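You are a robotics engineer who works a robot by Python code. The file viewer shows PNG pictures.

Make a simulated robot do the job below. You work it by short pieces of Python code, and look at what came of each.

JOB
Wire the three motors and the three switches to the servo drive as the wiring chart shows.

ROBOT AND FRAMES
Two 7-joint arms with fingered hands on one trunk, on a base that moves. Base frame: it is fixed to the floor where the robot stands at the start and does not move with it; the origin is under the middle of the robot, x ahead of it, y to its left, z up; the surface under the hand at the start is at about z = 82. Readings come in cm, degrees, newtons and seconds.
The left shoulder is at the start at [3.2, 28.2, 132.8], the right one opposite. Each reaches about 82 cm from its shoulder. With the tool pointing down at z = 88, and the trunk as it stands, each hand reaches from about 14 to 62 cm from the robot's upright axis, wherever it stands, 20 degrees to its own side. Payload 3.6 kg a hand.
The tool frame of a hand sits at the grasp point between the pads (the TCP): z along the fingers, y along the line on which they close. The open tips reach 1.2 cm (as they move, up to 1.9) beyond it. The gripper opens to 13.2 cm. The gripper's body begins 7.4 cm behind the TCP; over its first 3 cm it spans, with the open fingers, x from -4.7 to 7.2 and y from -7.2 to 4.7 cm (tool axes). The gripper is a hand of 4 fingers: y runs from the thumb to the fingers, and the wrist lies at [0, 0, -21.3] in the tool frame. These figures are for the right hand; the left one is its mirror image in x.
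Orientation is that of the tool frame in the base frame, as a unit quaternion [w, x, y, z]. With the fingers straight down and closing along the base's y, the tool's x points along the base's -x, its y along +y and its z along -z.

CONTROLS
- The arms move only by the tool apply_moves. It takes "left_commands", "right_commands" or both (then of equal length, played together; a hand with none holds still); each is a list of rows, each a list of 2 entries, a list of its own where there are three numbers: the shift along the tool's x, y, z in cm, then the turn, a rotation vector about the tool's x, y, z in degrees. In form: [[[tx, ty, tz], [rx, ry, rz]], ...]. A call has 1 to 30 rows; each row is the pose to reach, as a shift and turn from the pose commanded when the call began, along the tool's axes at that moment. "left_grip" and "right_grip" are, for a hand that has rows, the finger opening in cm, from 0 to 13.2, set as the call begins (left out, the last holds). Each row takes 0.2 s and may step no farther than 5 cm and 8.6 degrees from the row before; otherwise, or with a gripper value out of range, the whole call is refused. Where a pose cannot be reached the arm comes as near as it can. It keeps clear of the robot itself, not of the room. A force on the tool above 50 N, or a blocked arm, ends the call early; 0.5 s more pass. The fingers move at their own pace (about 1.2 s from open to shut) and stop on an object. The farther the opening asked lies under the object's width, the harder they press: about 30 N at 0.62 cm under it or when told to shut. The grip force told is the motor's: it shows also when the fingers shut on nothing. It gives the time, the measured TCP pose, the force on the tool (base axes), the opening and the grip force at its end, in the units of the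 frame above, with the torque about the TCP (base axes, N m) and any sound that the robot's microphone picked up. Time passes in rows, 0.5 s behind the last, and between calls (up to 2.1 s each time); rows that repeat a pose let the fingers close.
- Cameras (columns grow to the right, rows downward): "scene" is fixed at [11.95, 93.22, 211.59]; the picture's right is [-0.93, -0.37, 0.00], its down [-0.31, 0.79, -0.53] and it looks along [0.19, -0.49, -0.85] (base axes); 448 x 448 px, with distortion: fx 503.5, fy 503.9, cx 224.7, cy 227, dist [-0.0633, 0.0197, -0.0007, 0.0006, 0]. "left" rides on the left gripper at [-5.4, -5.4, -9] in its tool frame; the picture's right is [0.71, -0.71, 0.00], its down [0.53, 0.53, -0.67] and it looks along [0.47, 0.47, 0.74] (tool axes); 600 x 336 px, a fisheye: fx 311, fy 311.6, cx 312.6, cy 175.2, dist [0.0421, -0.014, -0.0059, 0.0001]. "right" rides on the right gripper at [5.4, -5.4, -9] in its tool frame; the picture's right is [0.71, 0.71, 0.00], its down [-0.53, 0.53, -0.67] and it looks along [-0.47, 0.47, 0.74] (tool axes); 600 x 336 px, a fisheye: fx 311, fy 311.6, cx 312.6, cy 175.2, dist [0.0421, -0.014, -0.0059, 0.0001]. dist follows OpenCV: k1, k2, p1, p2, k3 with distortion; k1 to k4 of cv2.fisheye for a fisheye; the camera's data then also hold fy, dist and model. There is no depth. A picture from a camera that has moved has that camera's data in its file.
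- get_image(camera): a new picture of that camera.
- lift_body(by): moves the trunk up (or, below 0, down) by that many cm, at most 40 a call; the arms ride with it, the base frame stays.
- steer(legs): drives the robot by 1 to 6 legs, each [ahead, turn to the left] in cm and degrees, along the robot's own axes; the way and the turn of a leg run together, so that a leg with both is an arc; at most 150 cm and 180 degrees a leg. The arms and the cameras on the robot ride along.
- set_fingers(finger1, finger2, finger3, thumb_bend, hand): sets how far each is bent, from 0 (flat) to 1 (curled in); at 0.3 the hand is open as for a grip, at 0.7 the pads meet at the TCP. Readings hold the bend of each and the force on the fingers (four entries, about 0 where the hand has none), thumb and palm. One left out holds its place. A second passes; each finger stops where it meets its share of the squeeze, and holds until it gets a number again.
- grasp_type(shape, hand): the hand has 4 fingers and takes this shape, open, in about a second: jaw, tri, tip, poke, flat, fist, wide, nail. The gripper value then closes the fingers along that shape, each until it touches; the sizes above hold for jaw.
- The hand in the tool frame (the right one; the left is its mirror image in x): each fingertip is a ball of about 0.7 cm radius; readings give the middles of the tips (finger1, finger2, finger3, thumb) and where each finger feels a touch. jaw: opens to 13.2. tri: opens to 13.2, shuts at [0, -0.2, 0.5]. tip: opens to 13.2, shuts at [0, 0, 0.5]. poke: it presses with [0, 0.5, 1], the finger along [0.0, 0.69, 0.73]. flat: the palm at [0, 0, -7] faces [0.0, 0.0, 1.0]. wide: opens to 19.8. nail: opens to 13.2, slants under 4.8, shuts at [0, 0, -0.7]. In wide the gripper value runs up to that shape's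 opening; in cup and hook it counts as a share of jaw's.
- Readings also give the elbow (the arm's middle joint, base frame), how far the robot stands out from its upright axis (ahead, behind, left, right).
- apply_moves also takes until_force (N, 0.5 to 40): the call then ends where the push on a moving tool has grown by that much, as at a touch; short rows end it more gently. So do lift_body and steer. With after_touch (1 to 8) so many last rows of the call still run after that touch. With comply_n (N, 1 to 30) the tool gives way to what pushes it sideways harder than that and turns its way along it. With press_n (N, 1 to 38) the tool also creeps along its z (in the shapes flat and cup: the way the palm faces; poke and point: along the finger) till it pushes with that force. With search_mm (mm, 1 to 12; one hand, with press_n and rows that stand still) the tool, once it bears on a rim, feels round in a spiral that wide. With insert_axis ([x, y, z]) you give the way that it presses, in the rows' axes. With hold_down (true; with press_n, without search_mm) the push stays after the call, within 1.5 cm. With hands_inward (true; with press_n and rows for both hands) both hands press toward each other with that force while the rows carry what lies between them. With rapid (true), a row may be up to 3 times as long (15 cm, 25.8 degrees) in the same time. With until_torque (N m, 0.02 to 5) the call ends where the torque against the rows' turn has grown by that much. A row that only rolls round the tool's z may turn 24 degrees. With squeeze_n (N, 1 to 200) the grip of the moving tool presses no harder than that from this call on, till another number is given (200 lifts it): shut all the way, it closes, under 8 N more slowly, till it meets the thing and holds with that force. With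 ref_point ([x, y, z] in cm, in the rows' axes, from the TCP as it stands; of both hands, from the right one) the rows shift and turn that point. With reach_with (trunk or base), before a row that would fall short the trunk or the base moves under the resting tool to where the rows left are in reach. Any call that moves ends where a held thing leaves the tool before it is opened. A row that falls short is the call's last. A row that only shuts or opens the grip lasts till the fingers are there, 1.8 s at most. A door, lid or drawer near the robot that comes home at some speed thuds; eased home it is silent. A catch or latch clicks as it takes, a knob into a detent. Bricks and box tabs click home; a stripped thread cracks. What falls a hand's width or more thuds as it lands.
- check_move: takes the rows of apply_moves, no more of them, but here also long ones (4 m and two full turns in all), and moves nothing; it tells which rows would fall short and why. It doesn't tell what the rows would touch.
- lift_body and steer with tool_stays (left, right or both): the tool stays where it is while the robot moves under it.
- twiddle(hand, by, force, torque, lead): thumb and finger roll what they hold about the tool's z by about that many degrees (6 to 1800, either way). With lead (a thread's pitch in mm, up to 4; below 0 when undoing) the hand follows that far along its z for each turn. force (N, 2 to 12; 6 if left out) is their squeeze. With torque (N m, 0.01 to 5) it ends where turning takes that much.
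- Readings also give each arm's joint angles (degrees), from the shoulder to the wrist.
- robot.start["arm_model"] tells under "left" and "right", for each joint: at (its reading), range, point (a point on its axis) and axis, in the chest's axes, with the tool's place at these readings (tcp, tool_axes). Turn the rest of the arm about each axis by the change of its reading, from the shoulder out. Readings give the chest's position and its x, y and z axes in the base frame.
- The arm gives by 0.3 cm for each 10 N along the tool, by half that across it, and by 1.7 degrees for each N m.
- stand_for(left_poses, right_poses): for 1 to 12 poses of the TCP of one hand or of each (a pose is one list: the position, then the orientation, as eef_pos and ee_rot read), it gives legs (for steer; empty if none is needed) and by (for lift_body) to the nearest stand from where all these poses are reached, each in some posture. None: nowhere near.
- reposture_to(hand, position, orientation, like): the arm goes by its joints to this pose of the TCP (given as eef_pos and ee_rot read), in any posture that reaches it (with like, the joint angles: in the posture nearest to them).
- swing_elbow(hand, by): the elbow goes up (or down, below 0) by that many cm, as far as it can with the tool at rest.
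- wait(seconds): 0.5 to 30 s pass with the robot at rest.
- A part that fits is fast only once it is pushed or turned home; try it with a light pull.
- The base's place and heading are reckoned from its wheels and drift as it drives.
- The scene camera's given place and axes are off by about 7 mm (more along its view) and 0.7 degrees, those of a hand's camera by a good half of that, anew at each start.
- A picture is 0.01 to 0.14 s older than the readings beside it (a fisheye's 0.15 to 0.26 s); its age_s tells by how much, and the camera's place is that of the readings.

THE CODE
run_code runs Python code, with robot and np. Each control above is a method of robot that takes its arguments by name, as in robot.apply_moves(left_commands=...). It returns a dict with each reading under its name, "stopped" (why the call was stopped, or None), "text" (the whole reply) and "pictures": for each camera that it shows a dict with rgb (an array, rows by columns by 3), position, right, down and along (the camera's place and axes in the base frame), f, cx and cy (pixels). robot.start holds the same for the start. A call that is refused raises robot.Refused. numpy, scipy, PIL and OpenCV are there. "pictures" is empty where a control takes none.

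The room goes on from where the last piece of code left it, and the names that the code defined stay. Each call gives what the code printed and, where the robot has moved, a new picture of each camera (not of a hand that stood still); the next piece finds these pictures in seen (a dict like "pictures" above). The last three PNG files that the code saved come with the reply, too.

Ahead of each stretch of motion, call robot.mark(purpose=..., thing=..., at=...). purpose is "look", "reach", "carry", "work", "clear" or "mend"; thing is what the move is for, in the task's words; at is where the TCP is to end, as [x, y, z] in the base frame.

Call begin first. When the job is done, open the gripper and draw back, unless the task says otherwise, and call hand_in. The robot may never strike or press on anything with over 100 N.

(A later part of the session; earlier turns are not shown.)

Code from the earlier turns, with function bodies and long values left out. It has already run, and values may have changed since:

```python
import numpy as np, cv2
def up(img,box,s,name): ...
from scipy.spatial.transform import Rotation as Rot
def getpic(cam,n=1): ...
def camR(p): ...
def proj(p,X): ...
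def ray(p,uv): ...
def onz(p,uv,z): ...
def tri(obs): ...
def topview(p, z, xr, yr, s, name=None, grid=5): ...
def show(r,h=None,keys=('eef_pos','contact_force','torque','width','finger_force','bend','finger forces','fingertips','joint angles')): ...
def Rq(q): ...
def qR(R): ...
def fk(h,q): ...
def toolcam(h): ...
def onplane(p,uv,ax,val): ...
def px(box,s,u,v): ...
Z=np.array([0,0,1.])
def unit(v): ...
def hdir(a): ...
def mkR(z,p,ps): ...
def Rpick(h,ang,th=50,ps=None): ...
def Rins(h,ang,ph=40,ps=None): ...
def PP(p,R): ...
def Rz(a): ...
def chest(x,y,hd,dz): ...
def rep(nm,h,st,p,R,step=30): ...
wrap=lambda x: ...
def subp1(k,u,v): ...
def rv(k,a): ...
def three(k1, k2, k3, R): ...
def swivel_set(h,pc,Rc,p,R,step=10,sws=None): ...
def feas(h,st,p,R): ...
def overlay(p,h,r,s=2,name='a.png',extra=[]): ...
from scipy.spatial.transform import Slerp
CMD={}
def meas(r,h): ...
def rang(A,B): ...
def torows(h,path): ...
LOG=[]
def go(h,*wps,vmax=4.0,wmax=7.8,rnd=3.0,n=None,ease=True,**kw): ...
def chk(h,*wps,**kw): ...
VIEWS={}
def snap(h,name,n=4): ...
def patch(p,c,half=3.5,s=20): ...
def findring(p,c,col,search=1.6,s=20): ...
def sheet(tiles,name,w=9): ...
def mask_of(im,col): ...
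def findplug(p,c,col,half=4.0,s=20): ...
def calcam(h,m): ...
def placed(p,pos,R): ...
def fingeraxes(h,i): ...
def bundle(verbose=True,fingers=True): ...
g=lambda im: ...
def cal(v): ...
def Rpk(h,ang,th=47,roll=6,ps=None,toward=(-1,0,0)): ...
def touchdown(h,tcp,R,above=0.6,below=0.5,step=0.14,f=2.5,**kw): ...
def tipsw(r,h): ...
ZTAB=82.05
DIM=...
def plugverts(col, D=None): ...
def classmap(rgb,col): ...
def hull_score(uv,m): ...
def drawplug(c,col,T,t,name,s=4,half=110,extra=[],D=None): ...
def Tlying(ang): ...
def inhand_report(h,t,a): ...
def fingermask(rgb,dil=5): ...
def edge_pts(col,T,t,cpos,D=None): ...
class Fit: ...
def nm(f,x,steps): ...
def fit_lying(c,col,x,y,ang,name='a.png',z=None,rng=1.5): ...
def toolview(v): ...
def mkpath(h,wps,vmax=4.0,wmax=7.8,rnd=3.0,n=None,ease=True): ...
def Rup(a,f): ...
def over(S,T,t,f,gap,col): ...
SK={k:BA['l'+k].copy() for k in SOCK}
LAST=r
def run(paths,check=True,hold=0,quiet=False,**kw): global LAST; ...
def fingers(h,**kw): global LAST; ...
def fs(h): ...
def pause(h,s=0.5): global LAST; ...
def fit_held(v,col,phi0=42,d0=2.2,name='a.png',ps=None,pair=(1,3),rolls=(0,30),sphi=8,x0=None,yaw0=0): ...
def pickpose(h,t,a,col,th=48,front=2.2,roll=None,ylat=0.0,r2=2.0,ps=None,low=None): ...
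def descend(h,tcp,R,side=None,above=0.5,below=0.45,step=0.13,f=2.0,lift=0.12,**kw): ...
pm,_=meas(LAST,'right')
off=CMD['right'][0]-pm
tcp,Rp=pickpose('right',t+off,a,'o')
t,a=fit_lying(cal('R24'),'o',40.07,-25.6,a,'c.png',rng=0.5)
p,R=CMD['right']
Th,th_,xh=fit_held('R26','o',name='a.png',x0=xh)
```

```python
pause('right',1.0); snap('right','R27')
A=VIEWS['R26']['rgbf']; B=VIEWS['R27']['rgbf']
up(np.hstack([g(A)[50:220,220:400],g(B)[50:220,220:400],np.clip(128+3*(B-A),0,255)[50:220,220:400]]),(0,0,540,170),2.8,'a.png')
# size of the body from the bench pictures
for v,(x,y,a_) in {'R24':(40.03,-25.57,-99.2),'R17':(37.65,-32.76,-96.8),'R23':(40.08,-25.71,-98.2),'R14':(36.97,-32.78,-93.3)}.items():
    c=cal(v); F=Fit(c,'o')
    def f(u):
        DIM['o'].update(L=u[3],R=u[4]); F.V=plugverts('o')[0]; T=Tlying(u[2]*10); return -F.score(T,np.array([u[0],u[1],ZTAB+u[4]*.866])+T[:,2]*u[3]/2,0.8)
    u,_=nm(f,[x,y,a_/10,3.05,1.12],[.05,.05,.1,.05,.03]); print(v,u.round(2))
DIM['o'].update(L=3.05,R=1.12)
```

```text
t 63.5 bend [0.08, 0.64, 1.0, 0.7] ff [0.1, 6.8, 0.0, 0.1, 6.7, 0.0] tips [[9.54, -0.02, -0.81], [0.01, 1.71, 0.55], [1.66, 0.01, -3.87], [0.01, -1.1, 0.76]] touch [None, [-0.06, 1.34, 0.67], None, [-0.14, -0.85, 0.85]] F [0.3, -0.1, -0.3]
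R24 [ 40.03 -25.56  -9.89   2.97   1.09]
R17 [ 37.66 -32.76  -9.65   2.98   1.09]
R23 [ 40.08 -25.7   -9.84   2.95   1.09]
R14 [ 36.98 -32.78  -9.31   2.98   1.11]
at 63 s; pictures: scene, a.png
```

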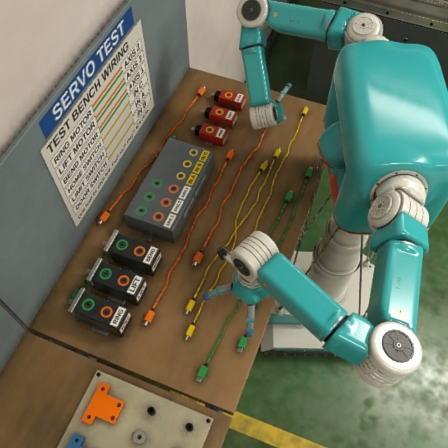

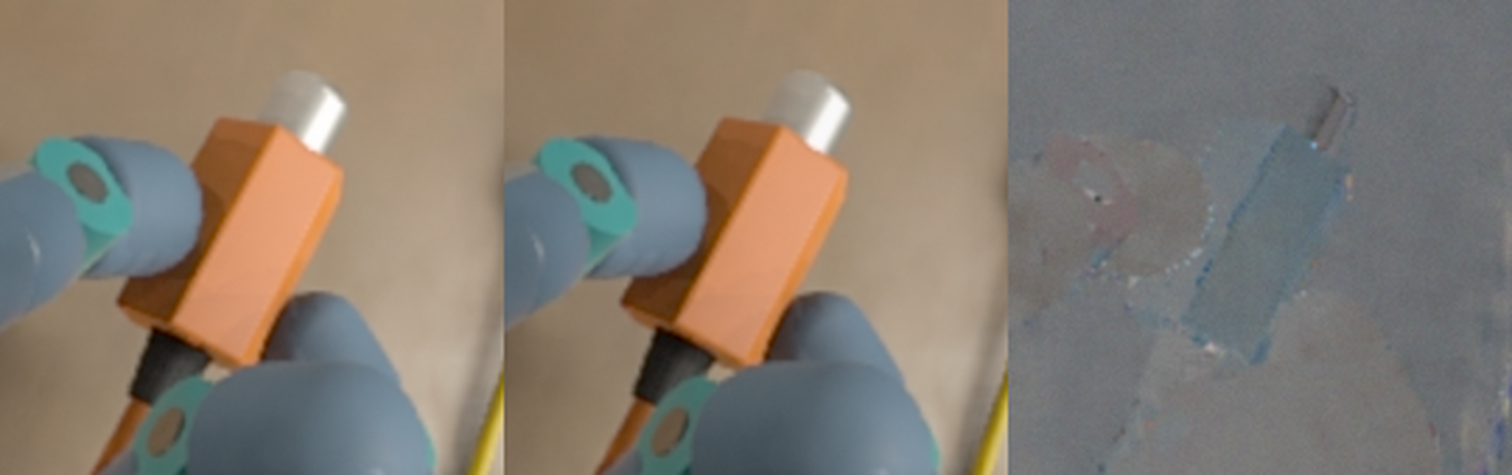

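```python
DIM['o'].update(L=2.98,R=1.095,h=0.95,pin=1.2)
Th,th_,xh=fit_held('R27','o',name='a.png',x0=xh)
pI,RI=over(SK['o1'],Th,th_,18,2.0,'o'); print(pI)
p,R=CMD['right']; Rm=Slerp([0,1],Rot.from_matrix([R,RI]))
path=mkpath('right',[([43,-13,95],Rm(0.25).as_matrix()),([48,4,97],Rm(0.6).as_matrix())],vmax=3.2,wmax=6)
r=run({'right':path}); fs('right')
snap('right','R28'); Th,th_,xh=fit_held('R28','o',name='b.png',x0=xh,phi0=xh[3]*10,sphi=15)
```

```text
held: lat -0.02 norm 0.39 front 1.98 phi 46.1 yaw -4.2 roll 52 score 262 t [1.16 0.14 2.4 ] a [ 0.719 -0.073  0.692]
[57.09589876 27.50568264 94.45824407]
right at [ 41.84 -17.72  91.79] err [ -6.16 -21.72  -5.21] ang 49.66 F [-0.2, -1.0, 0.6] elbow [50.18, -28.08, 123.01] q [84.1, 46.6, -104.2, 124.4, 87.4, -97.3, -41.5]
t 64.8 bend [0.08, 0.71, 1.0, 0.72] ff [0.0, 0.0, 0.1, 0.0, 0.1, 0.1] tips [[9.54, -0.02, -0.81], [-0.06, 0.82, 0.22], [1.66, 0.01, -3.87], [0.04, -0.3, 0.2]] touch None F [-0.2, -1.0, 0.6]
held: lat -0.14 norm 0.40 front 5.21 phi 3.4 yaw -3.1 roll 26 score 60 t [-0.09 -0.16  5.53] a [ 0.06  -0.053  0.997]
at 65 s; pictures: scene, right, a.png, b.png
```

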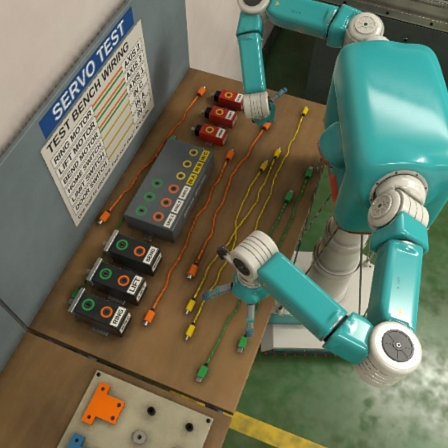

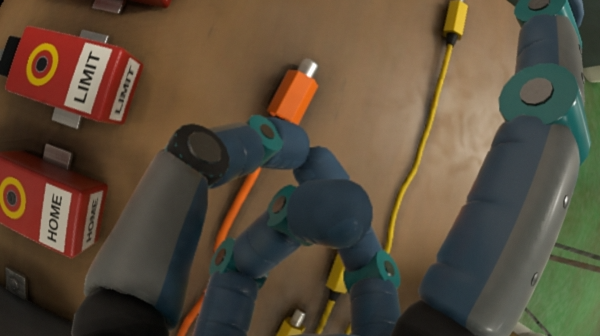

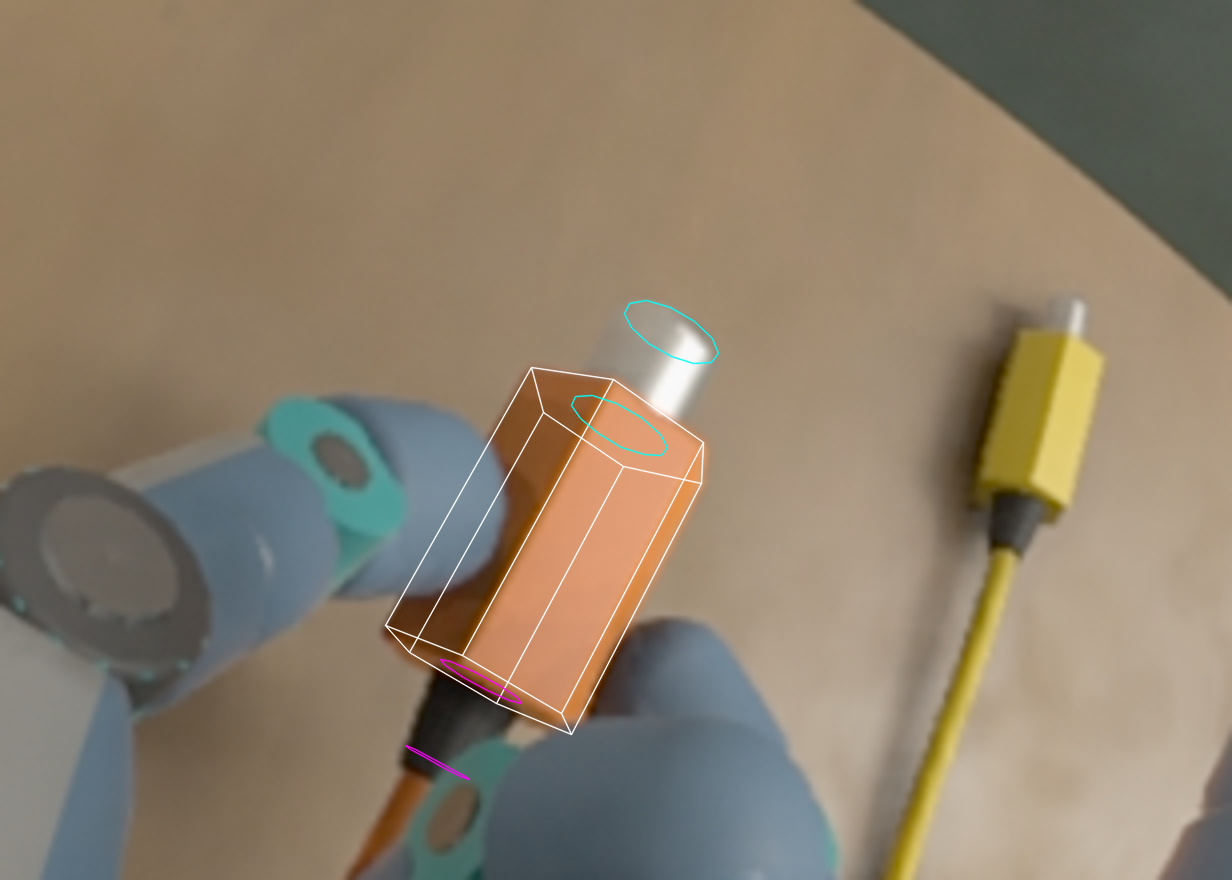

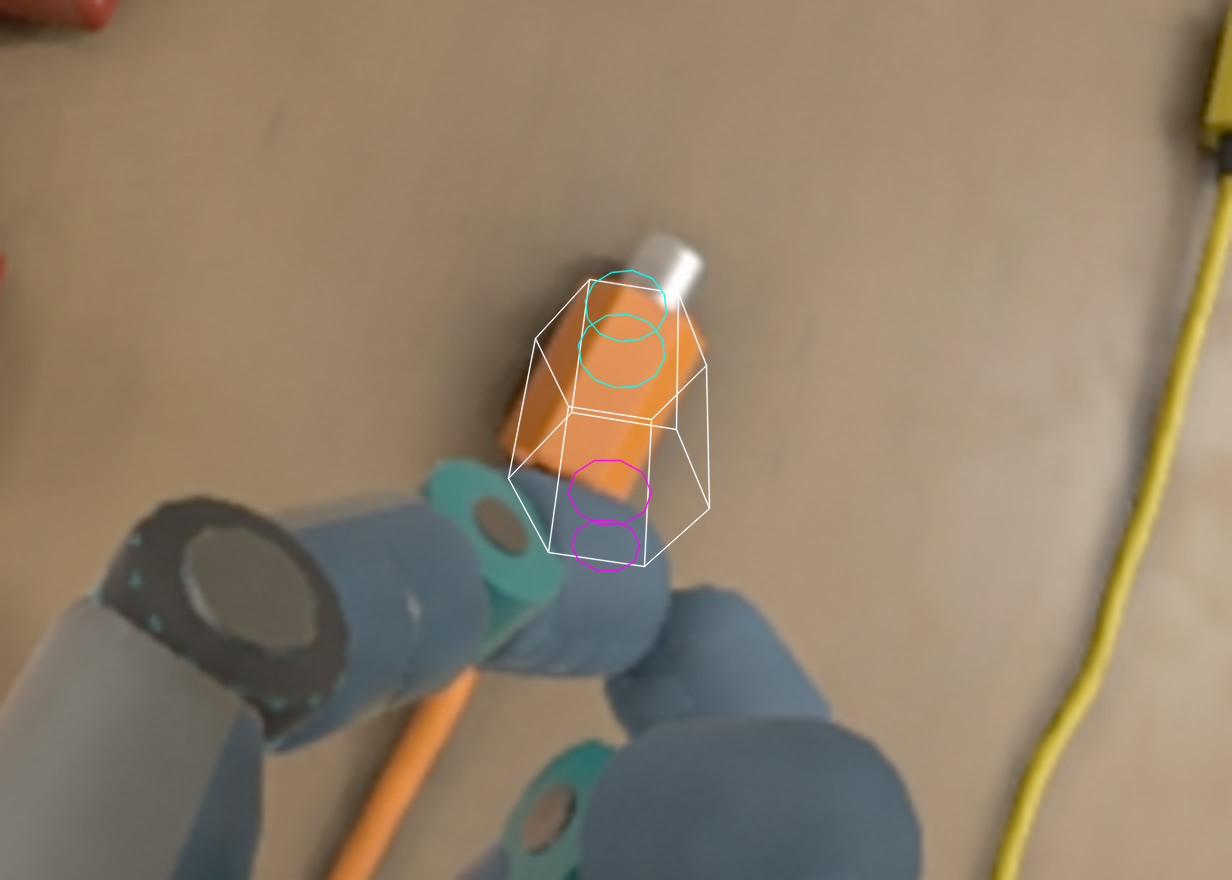

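```python
print(LAST['stopped'])
robot.mark(purpose='mend',thing='right plug of the front orange lead',at=[41,-20,83.4])
fingers('right',thumb_bend=0.575,finger2=0.59,finger1=0.585); pause('right',0.8)
snap('right','R29'); c=cal('R29'); q=onz(c,(290,100),83.0); print(q)
t,a=fit_lying(c,'o',q[0],q[1],-98,'b.png',rng=1.0)
```

```text
stopped in row 5 (right hand): the held thing left the tool; the commanded pose is now the measured one
t 66.0 bend [0.31, 0.61, 1.0, 0.59] ff [0.0, 0.1, 0.0, 0.1, 0.0, 0.0] tips [[6.95, 0.03, 0.6], [-0.03, 2.04, 0.45], [1.66, 0.01, -3.87], [0.01, -2.34, 0.45]] touch None F [0.0, 0.0, -0.6]
t 66.8 bend [0.44, 0.59, 1.0, 0.57] ff [0.2, 0.1, 0.0, 0.0, 0.0, 0.0] tips [[4.84, -0.06, 0.98], [0.03, 2.4, 0.51], [1.66, 0.01, -3.87], [0.05, -2.83, 0.5]] touch None F [-0.3, -0.3, 0.3]
[ 42.10199897 -21.14366375  83.        ]
plug centre [ 41.91 -21.36] ang -98.9 score 281
at 67 s; pictures: scene, right, b.png
```

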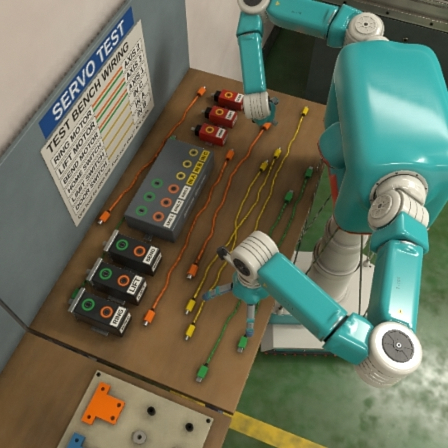

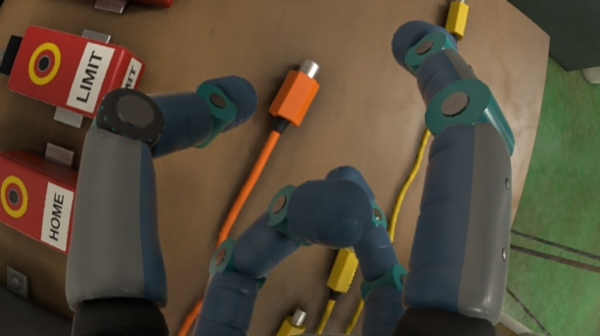

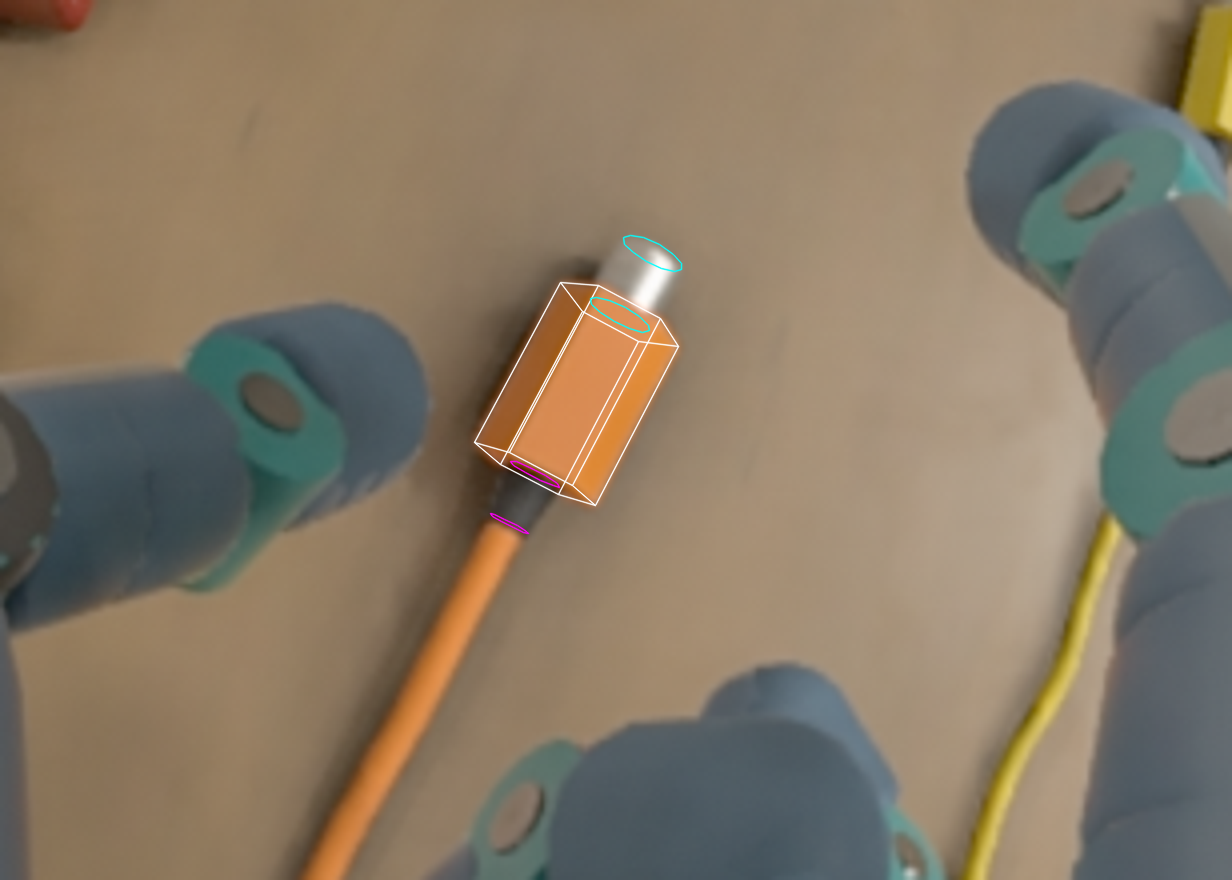

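```python
for x in LOG[-8:]:
    print([l for l in x.split('\n') if l.startswith(('t:','right_eef','right_contact','right_finger forces','right_touch','stop','the','touch')) or ':' not in l])
print(LAST.keys())
```

```text
['t: 52.2', 'right_eef_pos: [41.37, -20.14, 94.94]', 'right_contact_force: [0.0, -0.6, 0.2]', 'right_finger forces: [0.1, 0.0, 0.0, 0.0, 0.0, 0.0]', 'stopped in row 7 (right hand): the held thing left the tool; the commanded pose is now the measured one']
['t: 53.4', 'right_eef_pos: [41.31, -20.06, 94.94]', 'right_contact_force: [0.5, -0.4, 0.3]', 'right_finger forces: [0.0, 0.0, 0.0, 0.0, 0.0, 0.0]']
['t: 55.4', 'right_eef_pos: [39.9, -24.59, 86.09]', 'right_contact_force: [-0.7, 0.2, 0.1]', 'right_finger forces: [0.0, 0.0, 0.0, 0.0, 0.1, 0.0]']
['t: 59.0', 'right_eef_pos: [40.05, -24.62, 83.46]', 'right_contact_force: [0.5, -0.3, 0.1]', 'right_finger forces: [0.0, 0.0, 0.1, 0.1, 0.0, 0.1]', 'a touch in row 12; it went on from row 13']
['t: 60.3', 'right_eef_pos: [40.08, -24.61, 83.5]', 'right_contact_force: [0.3, -0.8, 2.2]', 'right_finger forces: [0.0, 6.8, 0.0, 0.0, 7.6, 0.0]', 'right_touch: [-, [-0.07, 1.08, 0.62], -, [-0.12, -0.97, 0.76]]']
['t: 62.4', 'right_eef_pos: [40.21, -24.06, 87.66]', 'right_contact_force: [0.6, -0.8, 0.0]', 'right_finger forces: [0.0, 6.8, 0.0, 0.1, 6.7, 0.0]', 'right_touch: [-, [-0.12, 1.34, 0.69], -, [-0.11, -0.79, 0.77]]']
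['t: 64.8', 'right_eef_pos: [41.84, -17.72, 91.79]', 'right_contact_force: [-0.2, -1.0, 0.6]', 'right_finger forces: [0.0, 0.0, 0.1, 0.0, 0.1, 0.1]', 'stopped in row 5 (right hand): the held thing left the tool; the commanded pose is now the measured one']
['t: 66.0', 'right_eef_pos: [41.83, -17.71, 91.8]', 'right_contact_force: [0.0, 0.0, -0.6]', 'right_finger forces: [0.0, 0.1, 0.0, 0.1, 0.0, 0.0]']
dict_keys(['stopped', 'text', 't', 'left_eef_pos', 'left_ee_rot', 'left_contact_force', 'left_mean force', 'left_torque', 'left_width', 'left_finger_force', 'left_shape', 'left_bend', 'left_finger forces', 'left_fingertips', 'left_joint angles', 'left_elbow', 'right_eef_pos', 'right_ee_rot', 'right_contact_force', 'right_mean force', 'right_torque', 'right_width', 'right_finger_force', 'right_shape', 'right_bend', 'right_finger forces', 'right_fingertips', 'right_joint angles', 'right_elbow', 'trunk travel left (down, up)', 'robot x, y, heading', 'stands out', 'chest position', 'chest axes', 'pictures'])
at 67 s; pictures: none, as the robot has not moved
```

```python
tcp,Rp=pickpose('right',t,a,'o',front=2.35,roll=0,r2=0); print(tcp)
r=go('right',(tcp+[0,0,2.2],Rp),vmax=3,squeeze_n=16); fs('right')
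snap('right','R30'); t,a=fit_lying(cal('R30'),'o',41.9,-21.4,a,'b.png',rng=0.5); inhand_report('right',t,a)
pm,_=meas(LAST,'right'); off=CMD['right'][0]-pm; off[2]=0
tcp,Rp=pickpose('right',t+off,a,'o',front=2.35,roll=0,r2=0,ylat=-0.1)
r=touchdown('right',tcp,Rp,above=0.3,below=0.45,step=0.09,f=1.5); fs('right'); print(tcp,r['stopped']); print(tipsw(r,'right').round(2))
snap('right','R31'); t,a=fit_lying(cal('R31'),'o',41.9,-21.4,a,'c.png',rng=0.5); inhand_report('right',t,a)
```

```text
[ 42.09741055 -20.14737011  83.24530449]
right at [ 42.06 -20.    85.4 ] err [-0.04  0.15 -0.05] ang 0.28 F [0.2, 0.9, 0.2] elbow [49.71, -26.58, 117.38] q [75.7, 40.8, -108.8, 107.7, 89.7, -97.8, -66.7]
t 68.3 bend [0.57, 0.59, 1.0, 0.57] ff [0.0, 0.0, 0.0, 0.1, 0.0, 0.1] tips [[2.82, -0.02, 0.63], [0.03, 2.4, 0.51], [1.66, 0.01, -3.87], [0.05, -2.83, 0.5]] touch None F [0.2, 0.9, 0.2]
plug centre [ 41.89 -21.23] ang -99.3 score 296
front face in tool [ 0.04 -0.03  3.64] pinch to front 2.40
right at [ 42.01 -20.19  83.02] err [-0.01 -0.09  0.19] ang 0.18 F [0.0, -0.2, 1.4] elbow [49.5, -26.53, 115.88] q [73.3, 39.1, -109.5, 104.3, 88.0, -96.4, -67.2]
t 70.9 bend [0.58, 0.59, 1.0, 0.57] ff [0.1, 0.5, 0.1, 0.0, 0.0, 0.0] tips [[2.67, -0.05, 0.44], [-0.03, 2.48, 0.42], [1.66, 0.01, -3.87], [0.05, -2.83, 0.5]] touch [None, [-0.4, 2.52, 1.33], None, None] F [0.0, -0.2, 1.4]
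[ 42.01958541 -20.10181691  83.24530449] stopped in row 11 (right hand): the force on the tool changed by as much as was asked; the commanded pose now lies on the row's line, as far along as the tool got
[[ 41.72 -22.28  84.71]
 [ 39.52 -20.07  82.72]
 [ 42.3  -18.45  86.84]
 [ 44.73 -21.05  82.72]]
plug centre [ 41.91 -21.36] ang -101.2 score 242
front face in tool [ 1.77 -0.04  1.99] pinch to front 2.32
at 71 s; pictures: scene, right, b.png, c.png
```

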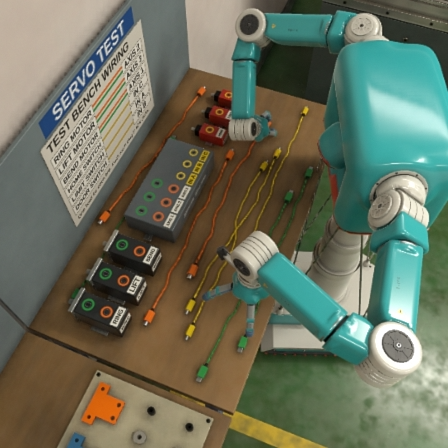

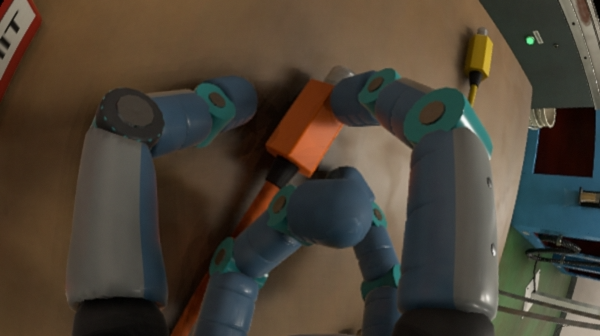

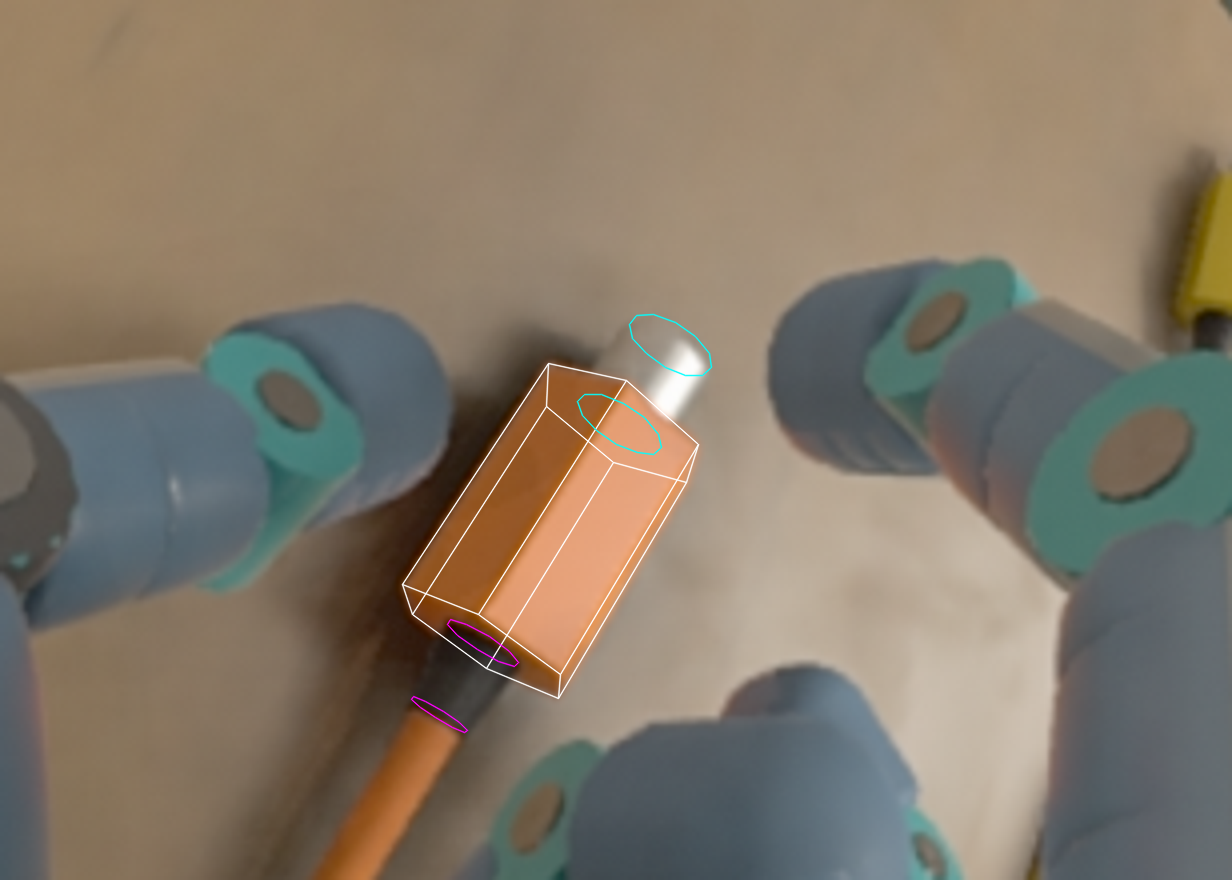

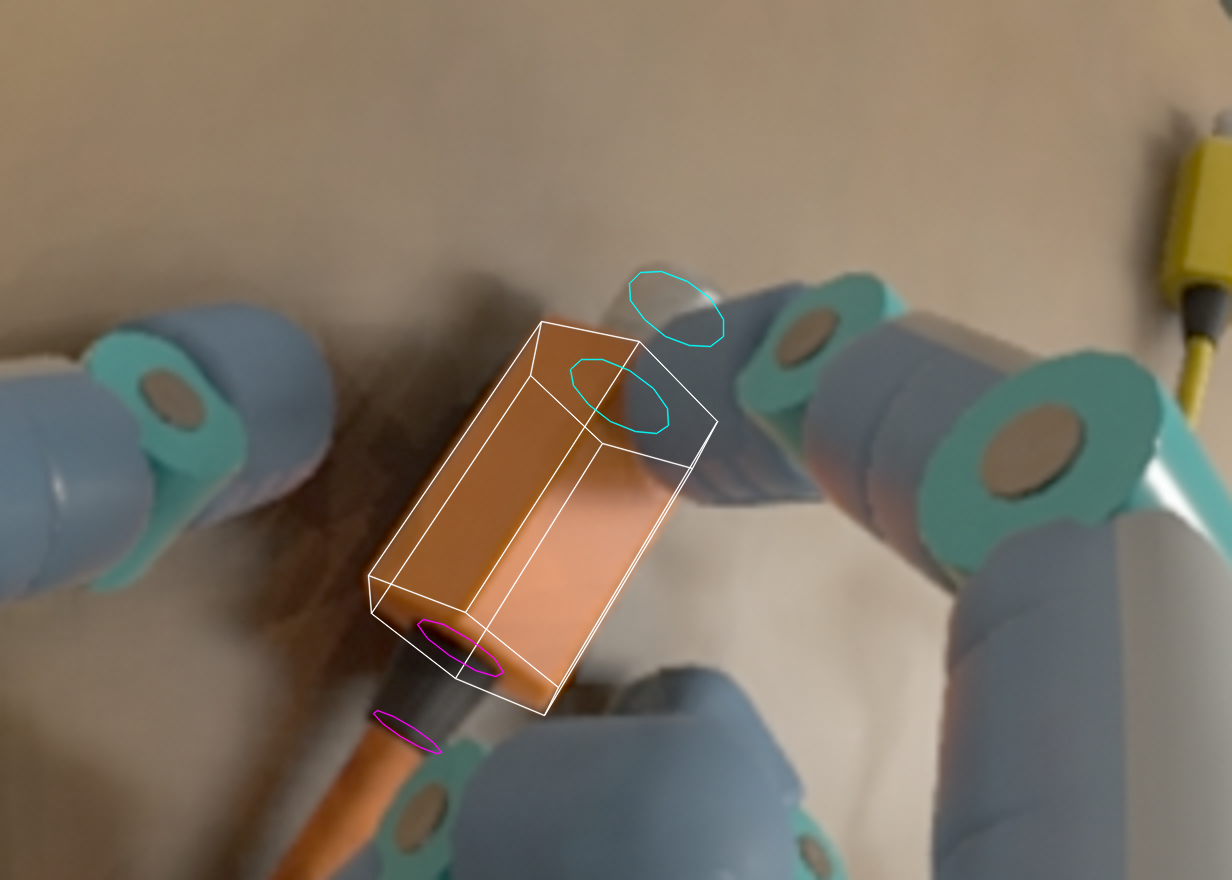

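```python
p,R=CMD['right']
r=go('right',(p+[0,0,0.07]+0.1*R[:,1]*0,R),n=1); fs('right')
fingers('right',thumb_bend=0.76,finger2=0.76); pause('right',0.5)
snap('right','R32'); Th,th_,xh=fit_held('R32','o',name='a.png',d0=2.3)
```

```text
right at [ 42.   -20.19  83.02] err [-0.01  0.   -0.07] ang 0.00 F [-0.1, 0.7, 0.8] elbow [49.5, -26.53, 115.88] q [73.3, 39.1, -109.5, 104.4, 88.0, -96.4, -67.2]
t 71.6 bend [0.58, 0.59, 1.0, 0.57] ff [0.1, 0.4, 0.0, 0.0, 0.1, 0.0] tips [[2.67, -0.05, 0.44], [-0.03, 2.48, 0.42], [1.66, 0.01, -3.87], [0.05, -2.83, 0.5]] touch [None, [-0.4, 2.42, 1.29], None, None] F [-0.1, 0.7, 0.8]
t 72.9 bend [0.58, 0.61, 1.0, 0.7] ff [0.7, 8.9, 0.1, 0.0, 6.4, 0.0] tips [[2.67, -0.05, 0.44], [0.01, 1.94, 0.67], [1.66, 0.01, -3.87], [0.0, -0.79, 0.59]] touch [[2.59, 0.25, 1.28], [-0.1, 1.79, 0.84], None, [0.12, -0.4, 0.42]] F [1.5, -1.2, 3.3]
t 73.7 bend [0.57, 0.61, 1.0, 0.7] ff [1.0, 9.1, 0.0, 0.0, 5.4, 0.0] tips [[2.73, -0.04, 0.54], [0.01, 1.94, 0.67], [1.66, 0.01, -3.87], [-0.08, -0.7, 0.57]] touch [[2.39, 0.31, 0.9], [-0.09, 1.82, 0.95], None, [0.17, -0.26, 0.39]] F [1.1, 1.3, 3.8]
held: lat 0.18 norm -0.41 front 2.47 phi 52.2 yaw 3.7 roll 63 score 155 t [2.17 0.96 1.91] a [0.788 0.065 0.612]
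at 74 s; pictures: scene, right, a.png
```

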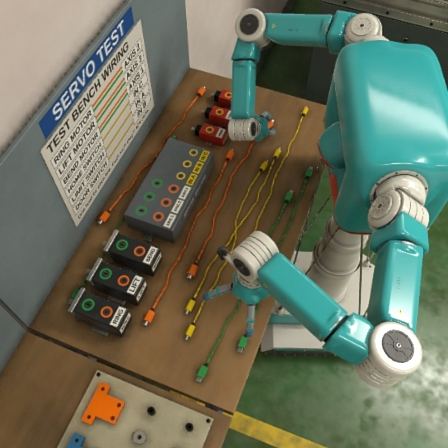

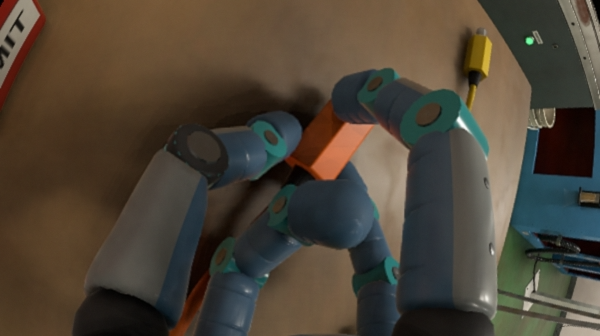

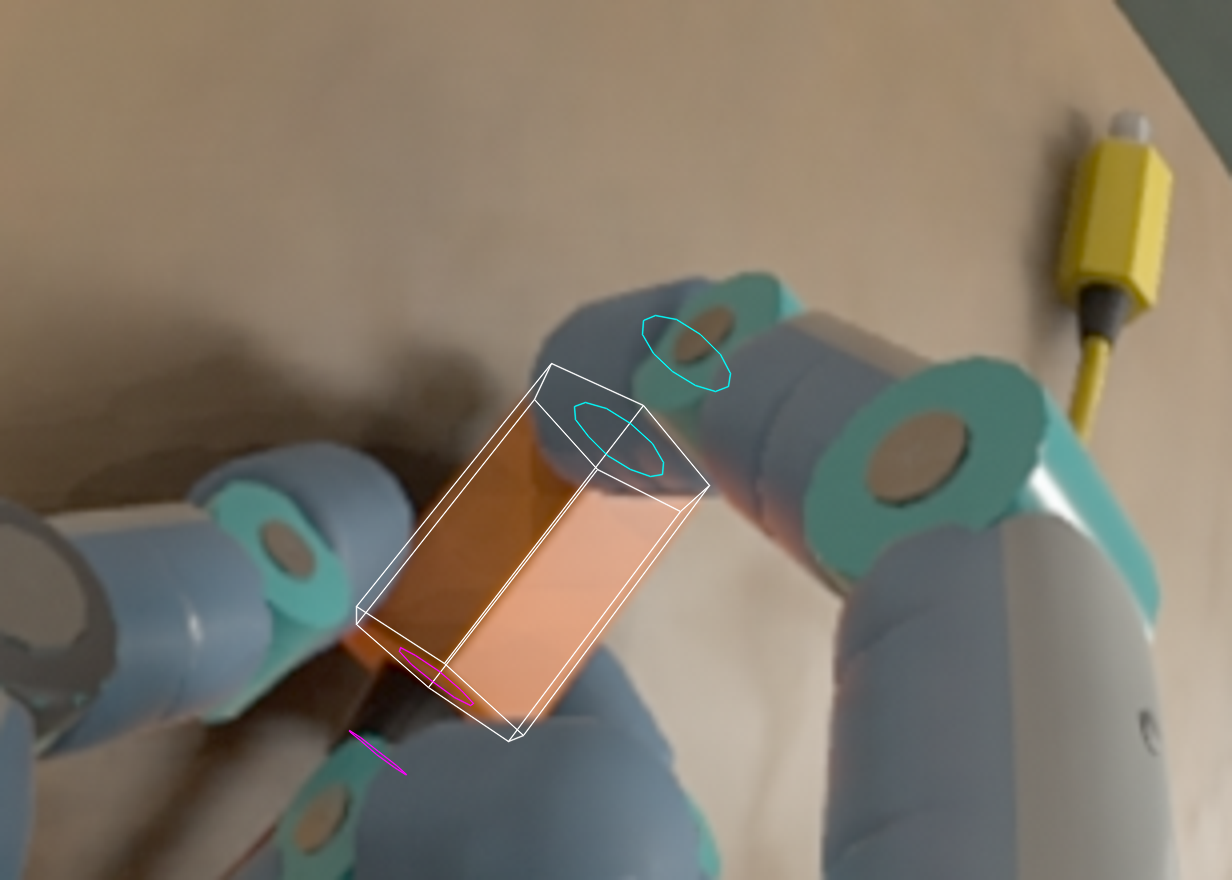

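```python
p,R=CMD['right']
r=go('right',(p+[0,0,2.0],R),vmax=0.8); fs('right')
snap('right','R33'); up(g(VIEWS['R33']['rgbf']),(180,40,460,260),5,'a.png')
```

```text
right at [ 42.05 -19.97  85.19] err [0.04 0.22 0.12] ang 0.00 F [0.5, -0.5, -0.6] elbow [49.79, -26.67, 117.34] q [75.1, 40.8, -108.5, 107.3, 89.6, -97.9, -66.4]
t 75.6 bend [0.58, 0.59, 1.0, 0.7] ff [0.1, 4.2, 0.0, 0.0, 4.3, 0.0] tips [[2.63, -0.03, 0.36], [-0.03, 2.24, 0.88], [1.66, 0.01, -3.87], [0.0, -0.06, 0.34]] touch [None, [0.21, 1.94, 0.57], None, [0.1, 0.26, 0.31]] F [0.5, -0.5, -0.6]
at 76 s; pictures: scene, right, a.png
```

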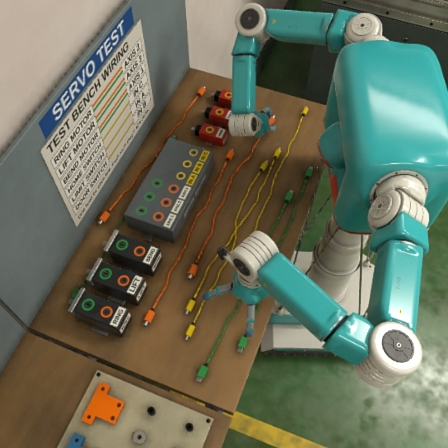

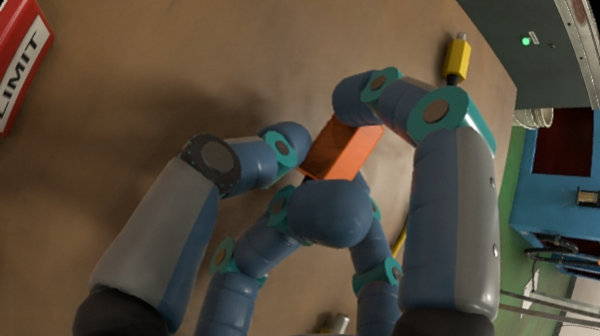

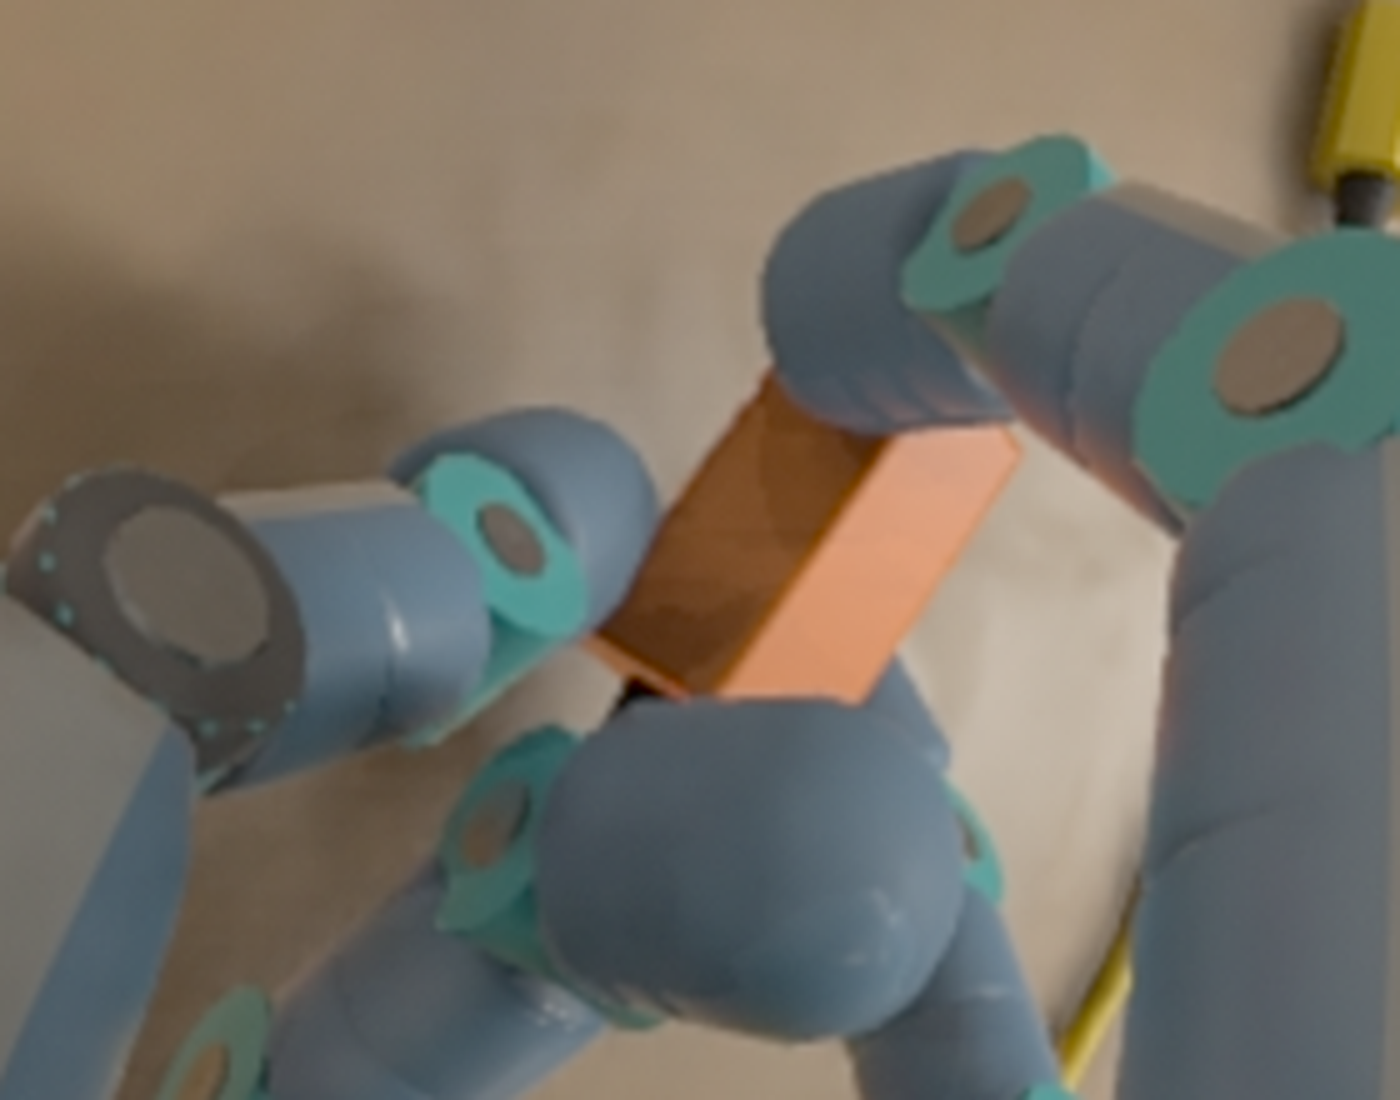

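```python
robot.mark(purpose='mend',thing='right plug of the front orange lead',at=[41.5,-19.5,88.5])
p,R=CMD['right']
r=go('right',(p+[0,0,-1.9],R),vmax=1.0); fs('right')
fingers('right',thumb_bend=0.55,finger2=0.55,finger1=0.53)
DG=np.array([1,1,0])/np.sqrt(2)
Rd=Rpick('right',-100,45,ps=DG)
r=go('right',(p+[0,0.5,1.0],R),(p+[0,1,3.5],Rd),vmax=2,squeeze_n=200); fs('right')
r=run({'right':[CMD['right']]*5},right_grip=4.6); fs('right'); print(r['right_shape'],r['right_width'])
snap('right','R34'); up(g(VIEWS['R34']['rgbf']),(0,0,600,336),2.5,'a.png')
```

```text
right at [ 42.11 -20.02  83.33] err [0.09 0.1  0.12] ang 0.16 F [0.8, 0.5, 2.6] elbow [49.72, -26.8, 116.08] q [73.2, 39.3, -109.2, 104.5, 88.1, -96.9, -67.3]
t 77.2 bend [0.58, 0.59, 1.0, 0.7] ff [0.1, 8.7, 0.0, 0.1, 5.0, 0.0] tips [[2.67, 0.07, 0.51], [-0.03, 2.24, 0.88], [1.66, 0.01, -3.87], [0.01, 0.1, 0.32]] touch [None, [-0.12, 2.12, 1.09], None, [0.11, 0.5, 0.28]] F [0.8, 0.5, 2.6]
t 78.5 bend [0.53, 0.55, 1.0, 0.61] ff [0.0, 4.8, 0.0, 0.0, 0.0, 0.0] tips [[3.44, 0.06, 0.43], [-0.03, 2.9, 1.05], [1.66, 0.01, -3.87], [-0.04, -2.45, 0.69]] touch [None, [-0.46, 2.93, 1.64], None, None] F [0.7, 0.7, 4.5]
right at [ 42.03 -19.05  88.74] err [0.01 0.07 0.13] ang 0.23 F [-0.6, -0.1, 0.0] elbow [49.95, -28.15, 119.46] q [78.0, 44.5, -104.5, 112.9, 91.9, -99.5, -109.9]
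t 80.8 bend [0.53, 0.55, 1.0, 0.55] ff [0.0, 0.1, 0.1, 0.0, 0.0, 0.0] tips [[3.44, 0.06, 0.43], [0.02, 3.15, 0.55], [1.66, 0.01, -3.87], [0.02, -3.22, 0.57]] touch None F [-0.6, -0.1, 0.0]
right at [ 42.03 -19.06  88.73] err [0.01 0.04 0.08] ang 0.16 F [0.1, 0.0, 0.4] elbow [49.95, -28.15, 119.46] q [78.0, 44.5, -104.5, 112.9, 91.9, -99.5, -109.8]
t 82.0 bend [0.56, 0.56, 0.57, 0.57] ff [0.0, 0.0, 0.0, 0.0, 0.0, 0.1] tips [[2.96, 0.02, 0.5], [-0.03, 3.0, 0.64], [-2.83, 0.02, 0.52], [-0.04, -3.0, 0.59]] touch None F [0.1, 0.0, 0.4]
jaw 4.47
at 82 s; pictures: scene, right, a.png
```

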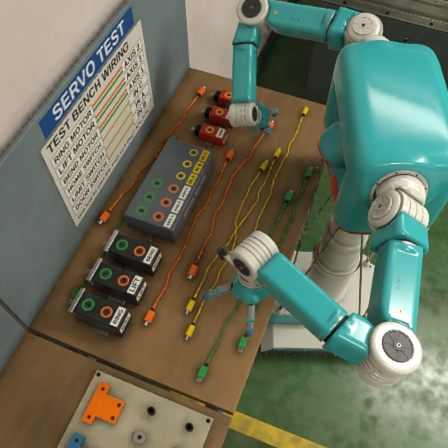

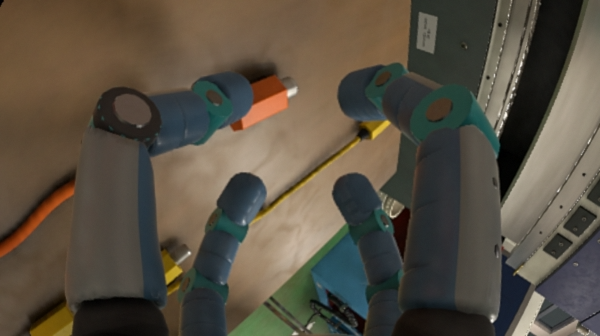

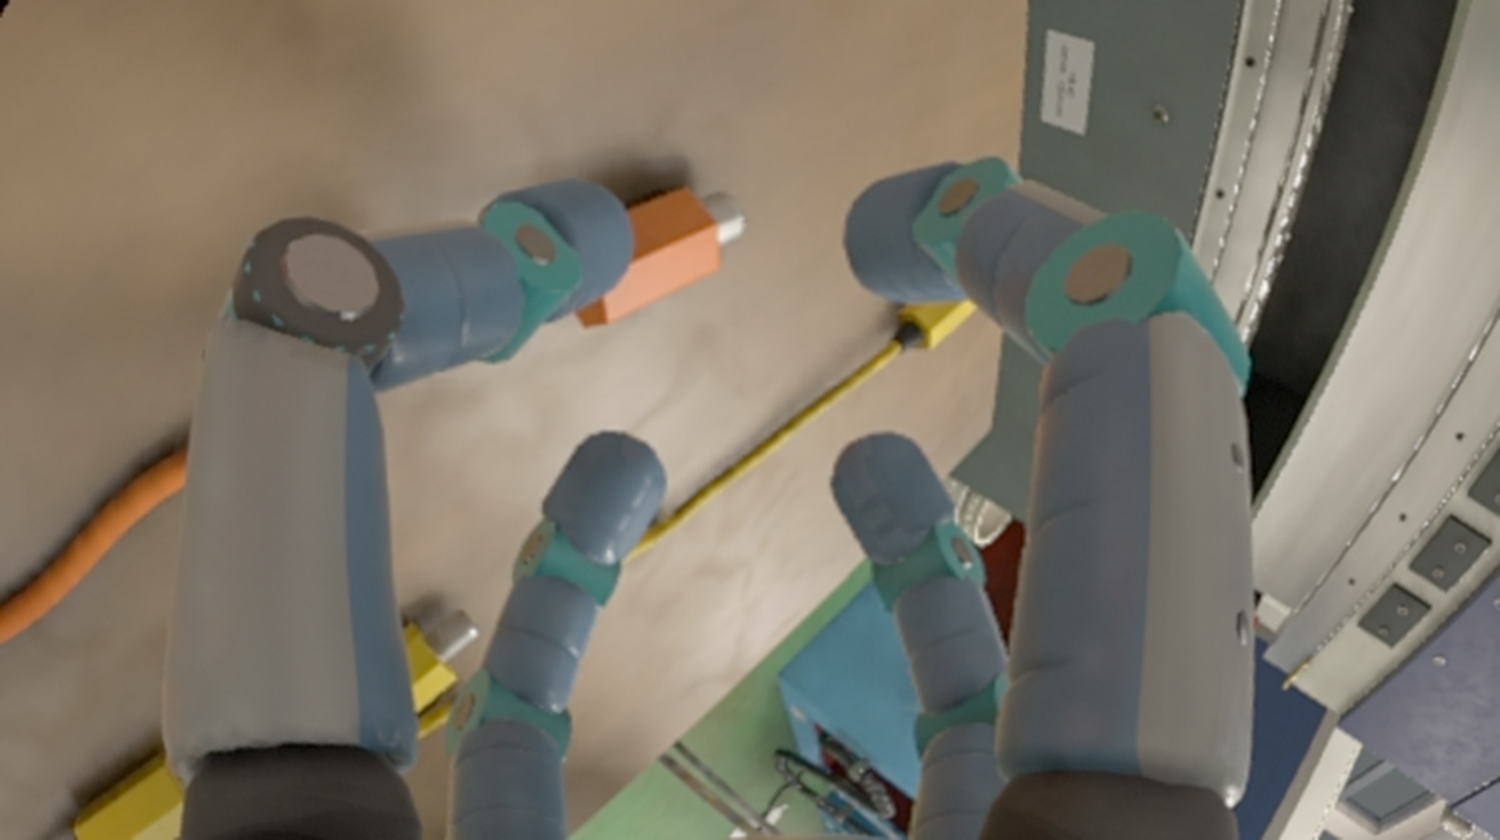

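```python
c=cal('R34'); q=onz(c,(262,102),83.0); print(q)
t,a=fit_lying(c,'o',q[0],q[1],-102,'a.png',rng=1.0)
ZTIP=82.76   # height of a fingertip's middle when it meets the bench
def diagpose(h,t,a,col,ps,th=45,rear=0.55,rc=2.3,r=None,clear=0.0):
    R=Rpick(h,a,th,ps); d=hdir(a); ps=np.array(ps,float); r=rc if r is None else r
    P=t-(DIM[col]['L']-rear)*d
    tcp=P-R@(-ps*rc/np.sqrt(2)+Z*0.7)
    tcp[2]=ZTIP+clear-(R@(-ps*r/np.sqrt(2)+Z*0.5))[2]
    return tcp,R
pm,_=meas(LAST,'right'); off=CMD['right'][0]-pm; off[2]=0
tcp,Rd=diagpose('right',t+off,a,'o',DG,r=2.95,clear=0.15); print(tcp)
r=go('right',(tcp+[0,0,2],Rd),(tcp,Rd),vmax=1.5); fs('right'); print(tipsw(r,'right').round(2))
snap('right','R35'); t,a=fit_lying(cal('R35'),'o',q[0],q[1],a,'b.png',rng=0.5)
def diagrep(h,t,a,col,ps):
    p,R=meas(LAST,h); d=hdir(a); m=p+R@(-np.array(ps)*2.3/np.sqrt(2)+Z*0.7)
    print('rear tips from rear end %.2f, plug left of middle by %.2f, heading off %.1f'%((m-(t-DIM[col]['L']*d))@d,np.cross(Z,d)@(t-1.5*d-p),wrap(a-np.degrees(np.arctan2(R[1,2],R[0,2])))))
diagrep('right',t,a,'o',DG)
```

```text
[ 40.53819481 -21.59853164  83.        ]
plug centre [ 40.84 -21.13] ang -99.6 score 133
[ 40.87860864 -20.87505075  84.73855339]
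right at [ 40.84 -20.81  84.76] err [-0.04  0.07  0.02] ang 0.23 F [-0.2, -0.3, 1.4] elbow [49.27, -28.25, 117.07] q [74.4, 43.4, -108.5, 112.2, 87.1, -95.6, -108.9]
t 83.7 bend [0.56, 0.56, 0.57, 0.57] ff [0.0, 0.1, 0.0, 0.0, 0.2, 0.1] tips [[2.96, 0.02, 0.5], [-0.03, 3.0, 0.64], [-2.83, 0.02, 0.52], [-0.04, -3.0, 0.59]] touch None F [-0.2, -0.3, 1.4]
[[ 42.59 -22.97  85.9 ]
 [ 38.41 -22.37  85.8 ]
 [ 39.02 -19.46  82.99]
 [ 43.08 -20.06  82.82]]
plug centre [ 40.85 -21.14] ang -98.4 score 289
rear tips from rear end 0.51, plug left of middle by 0.06, heading off 1.0
at 84 s; pictures: scene, right, a.png, b.png
```

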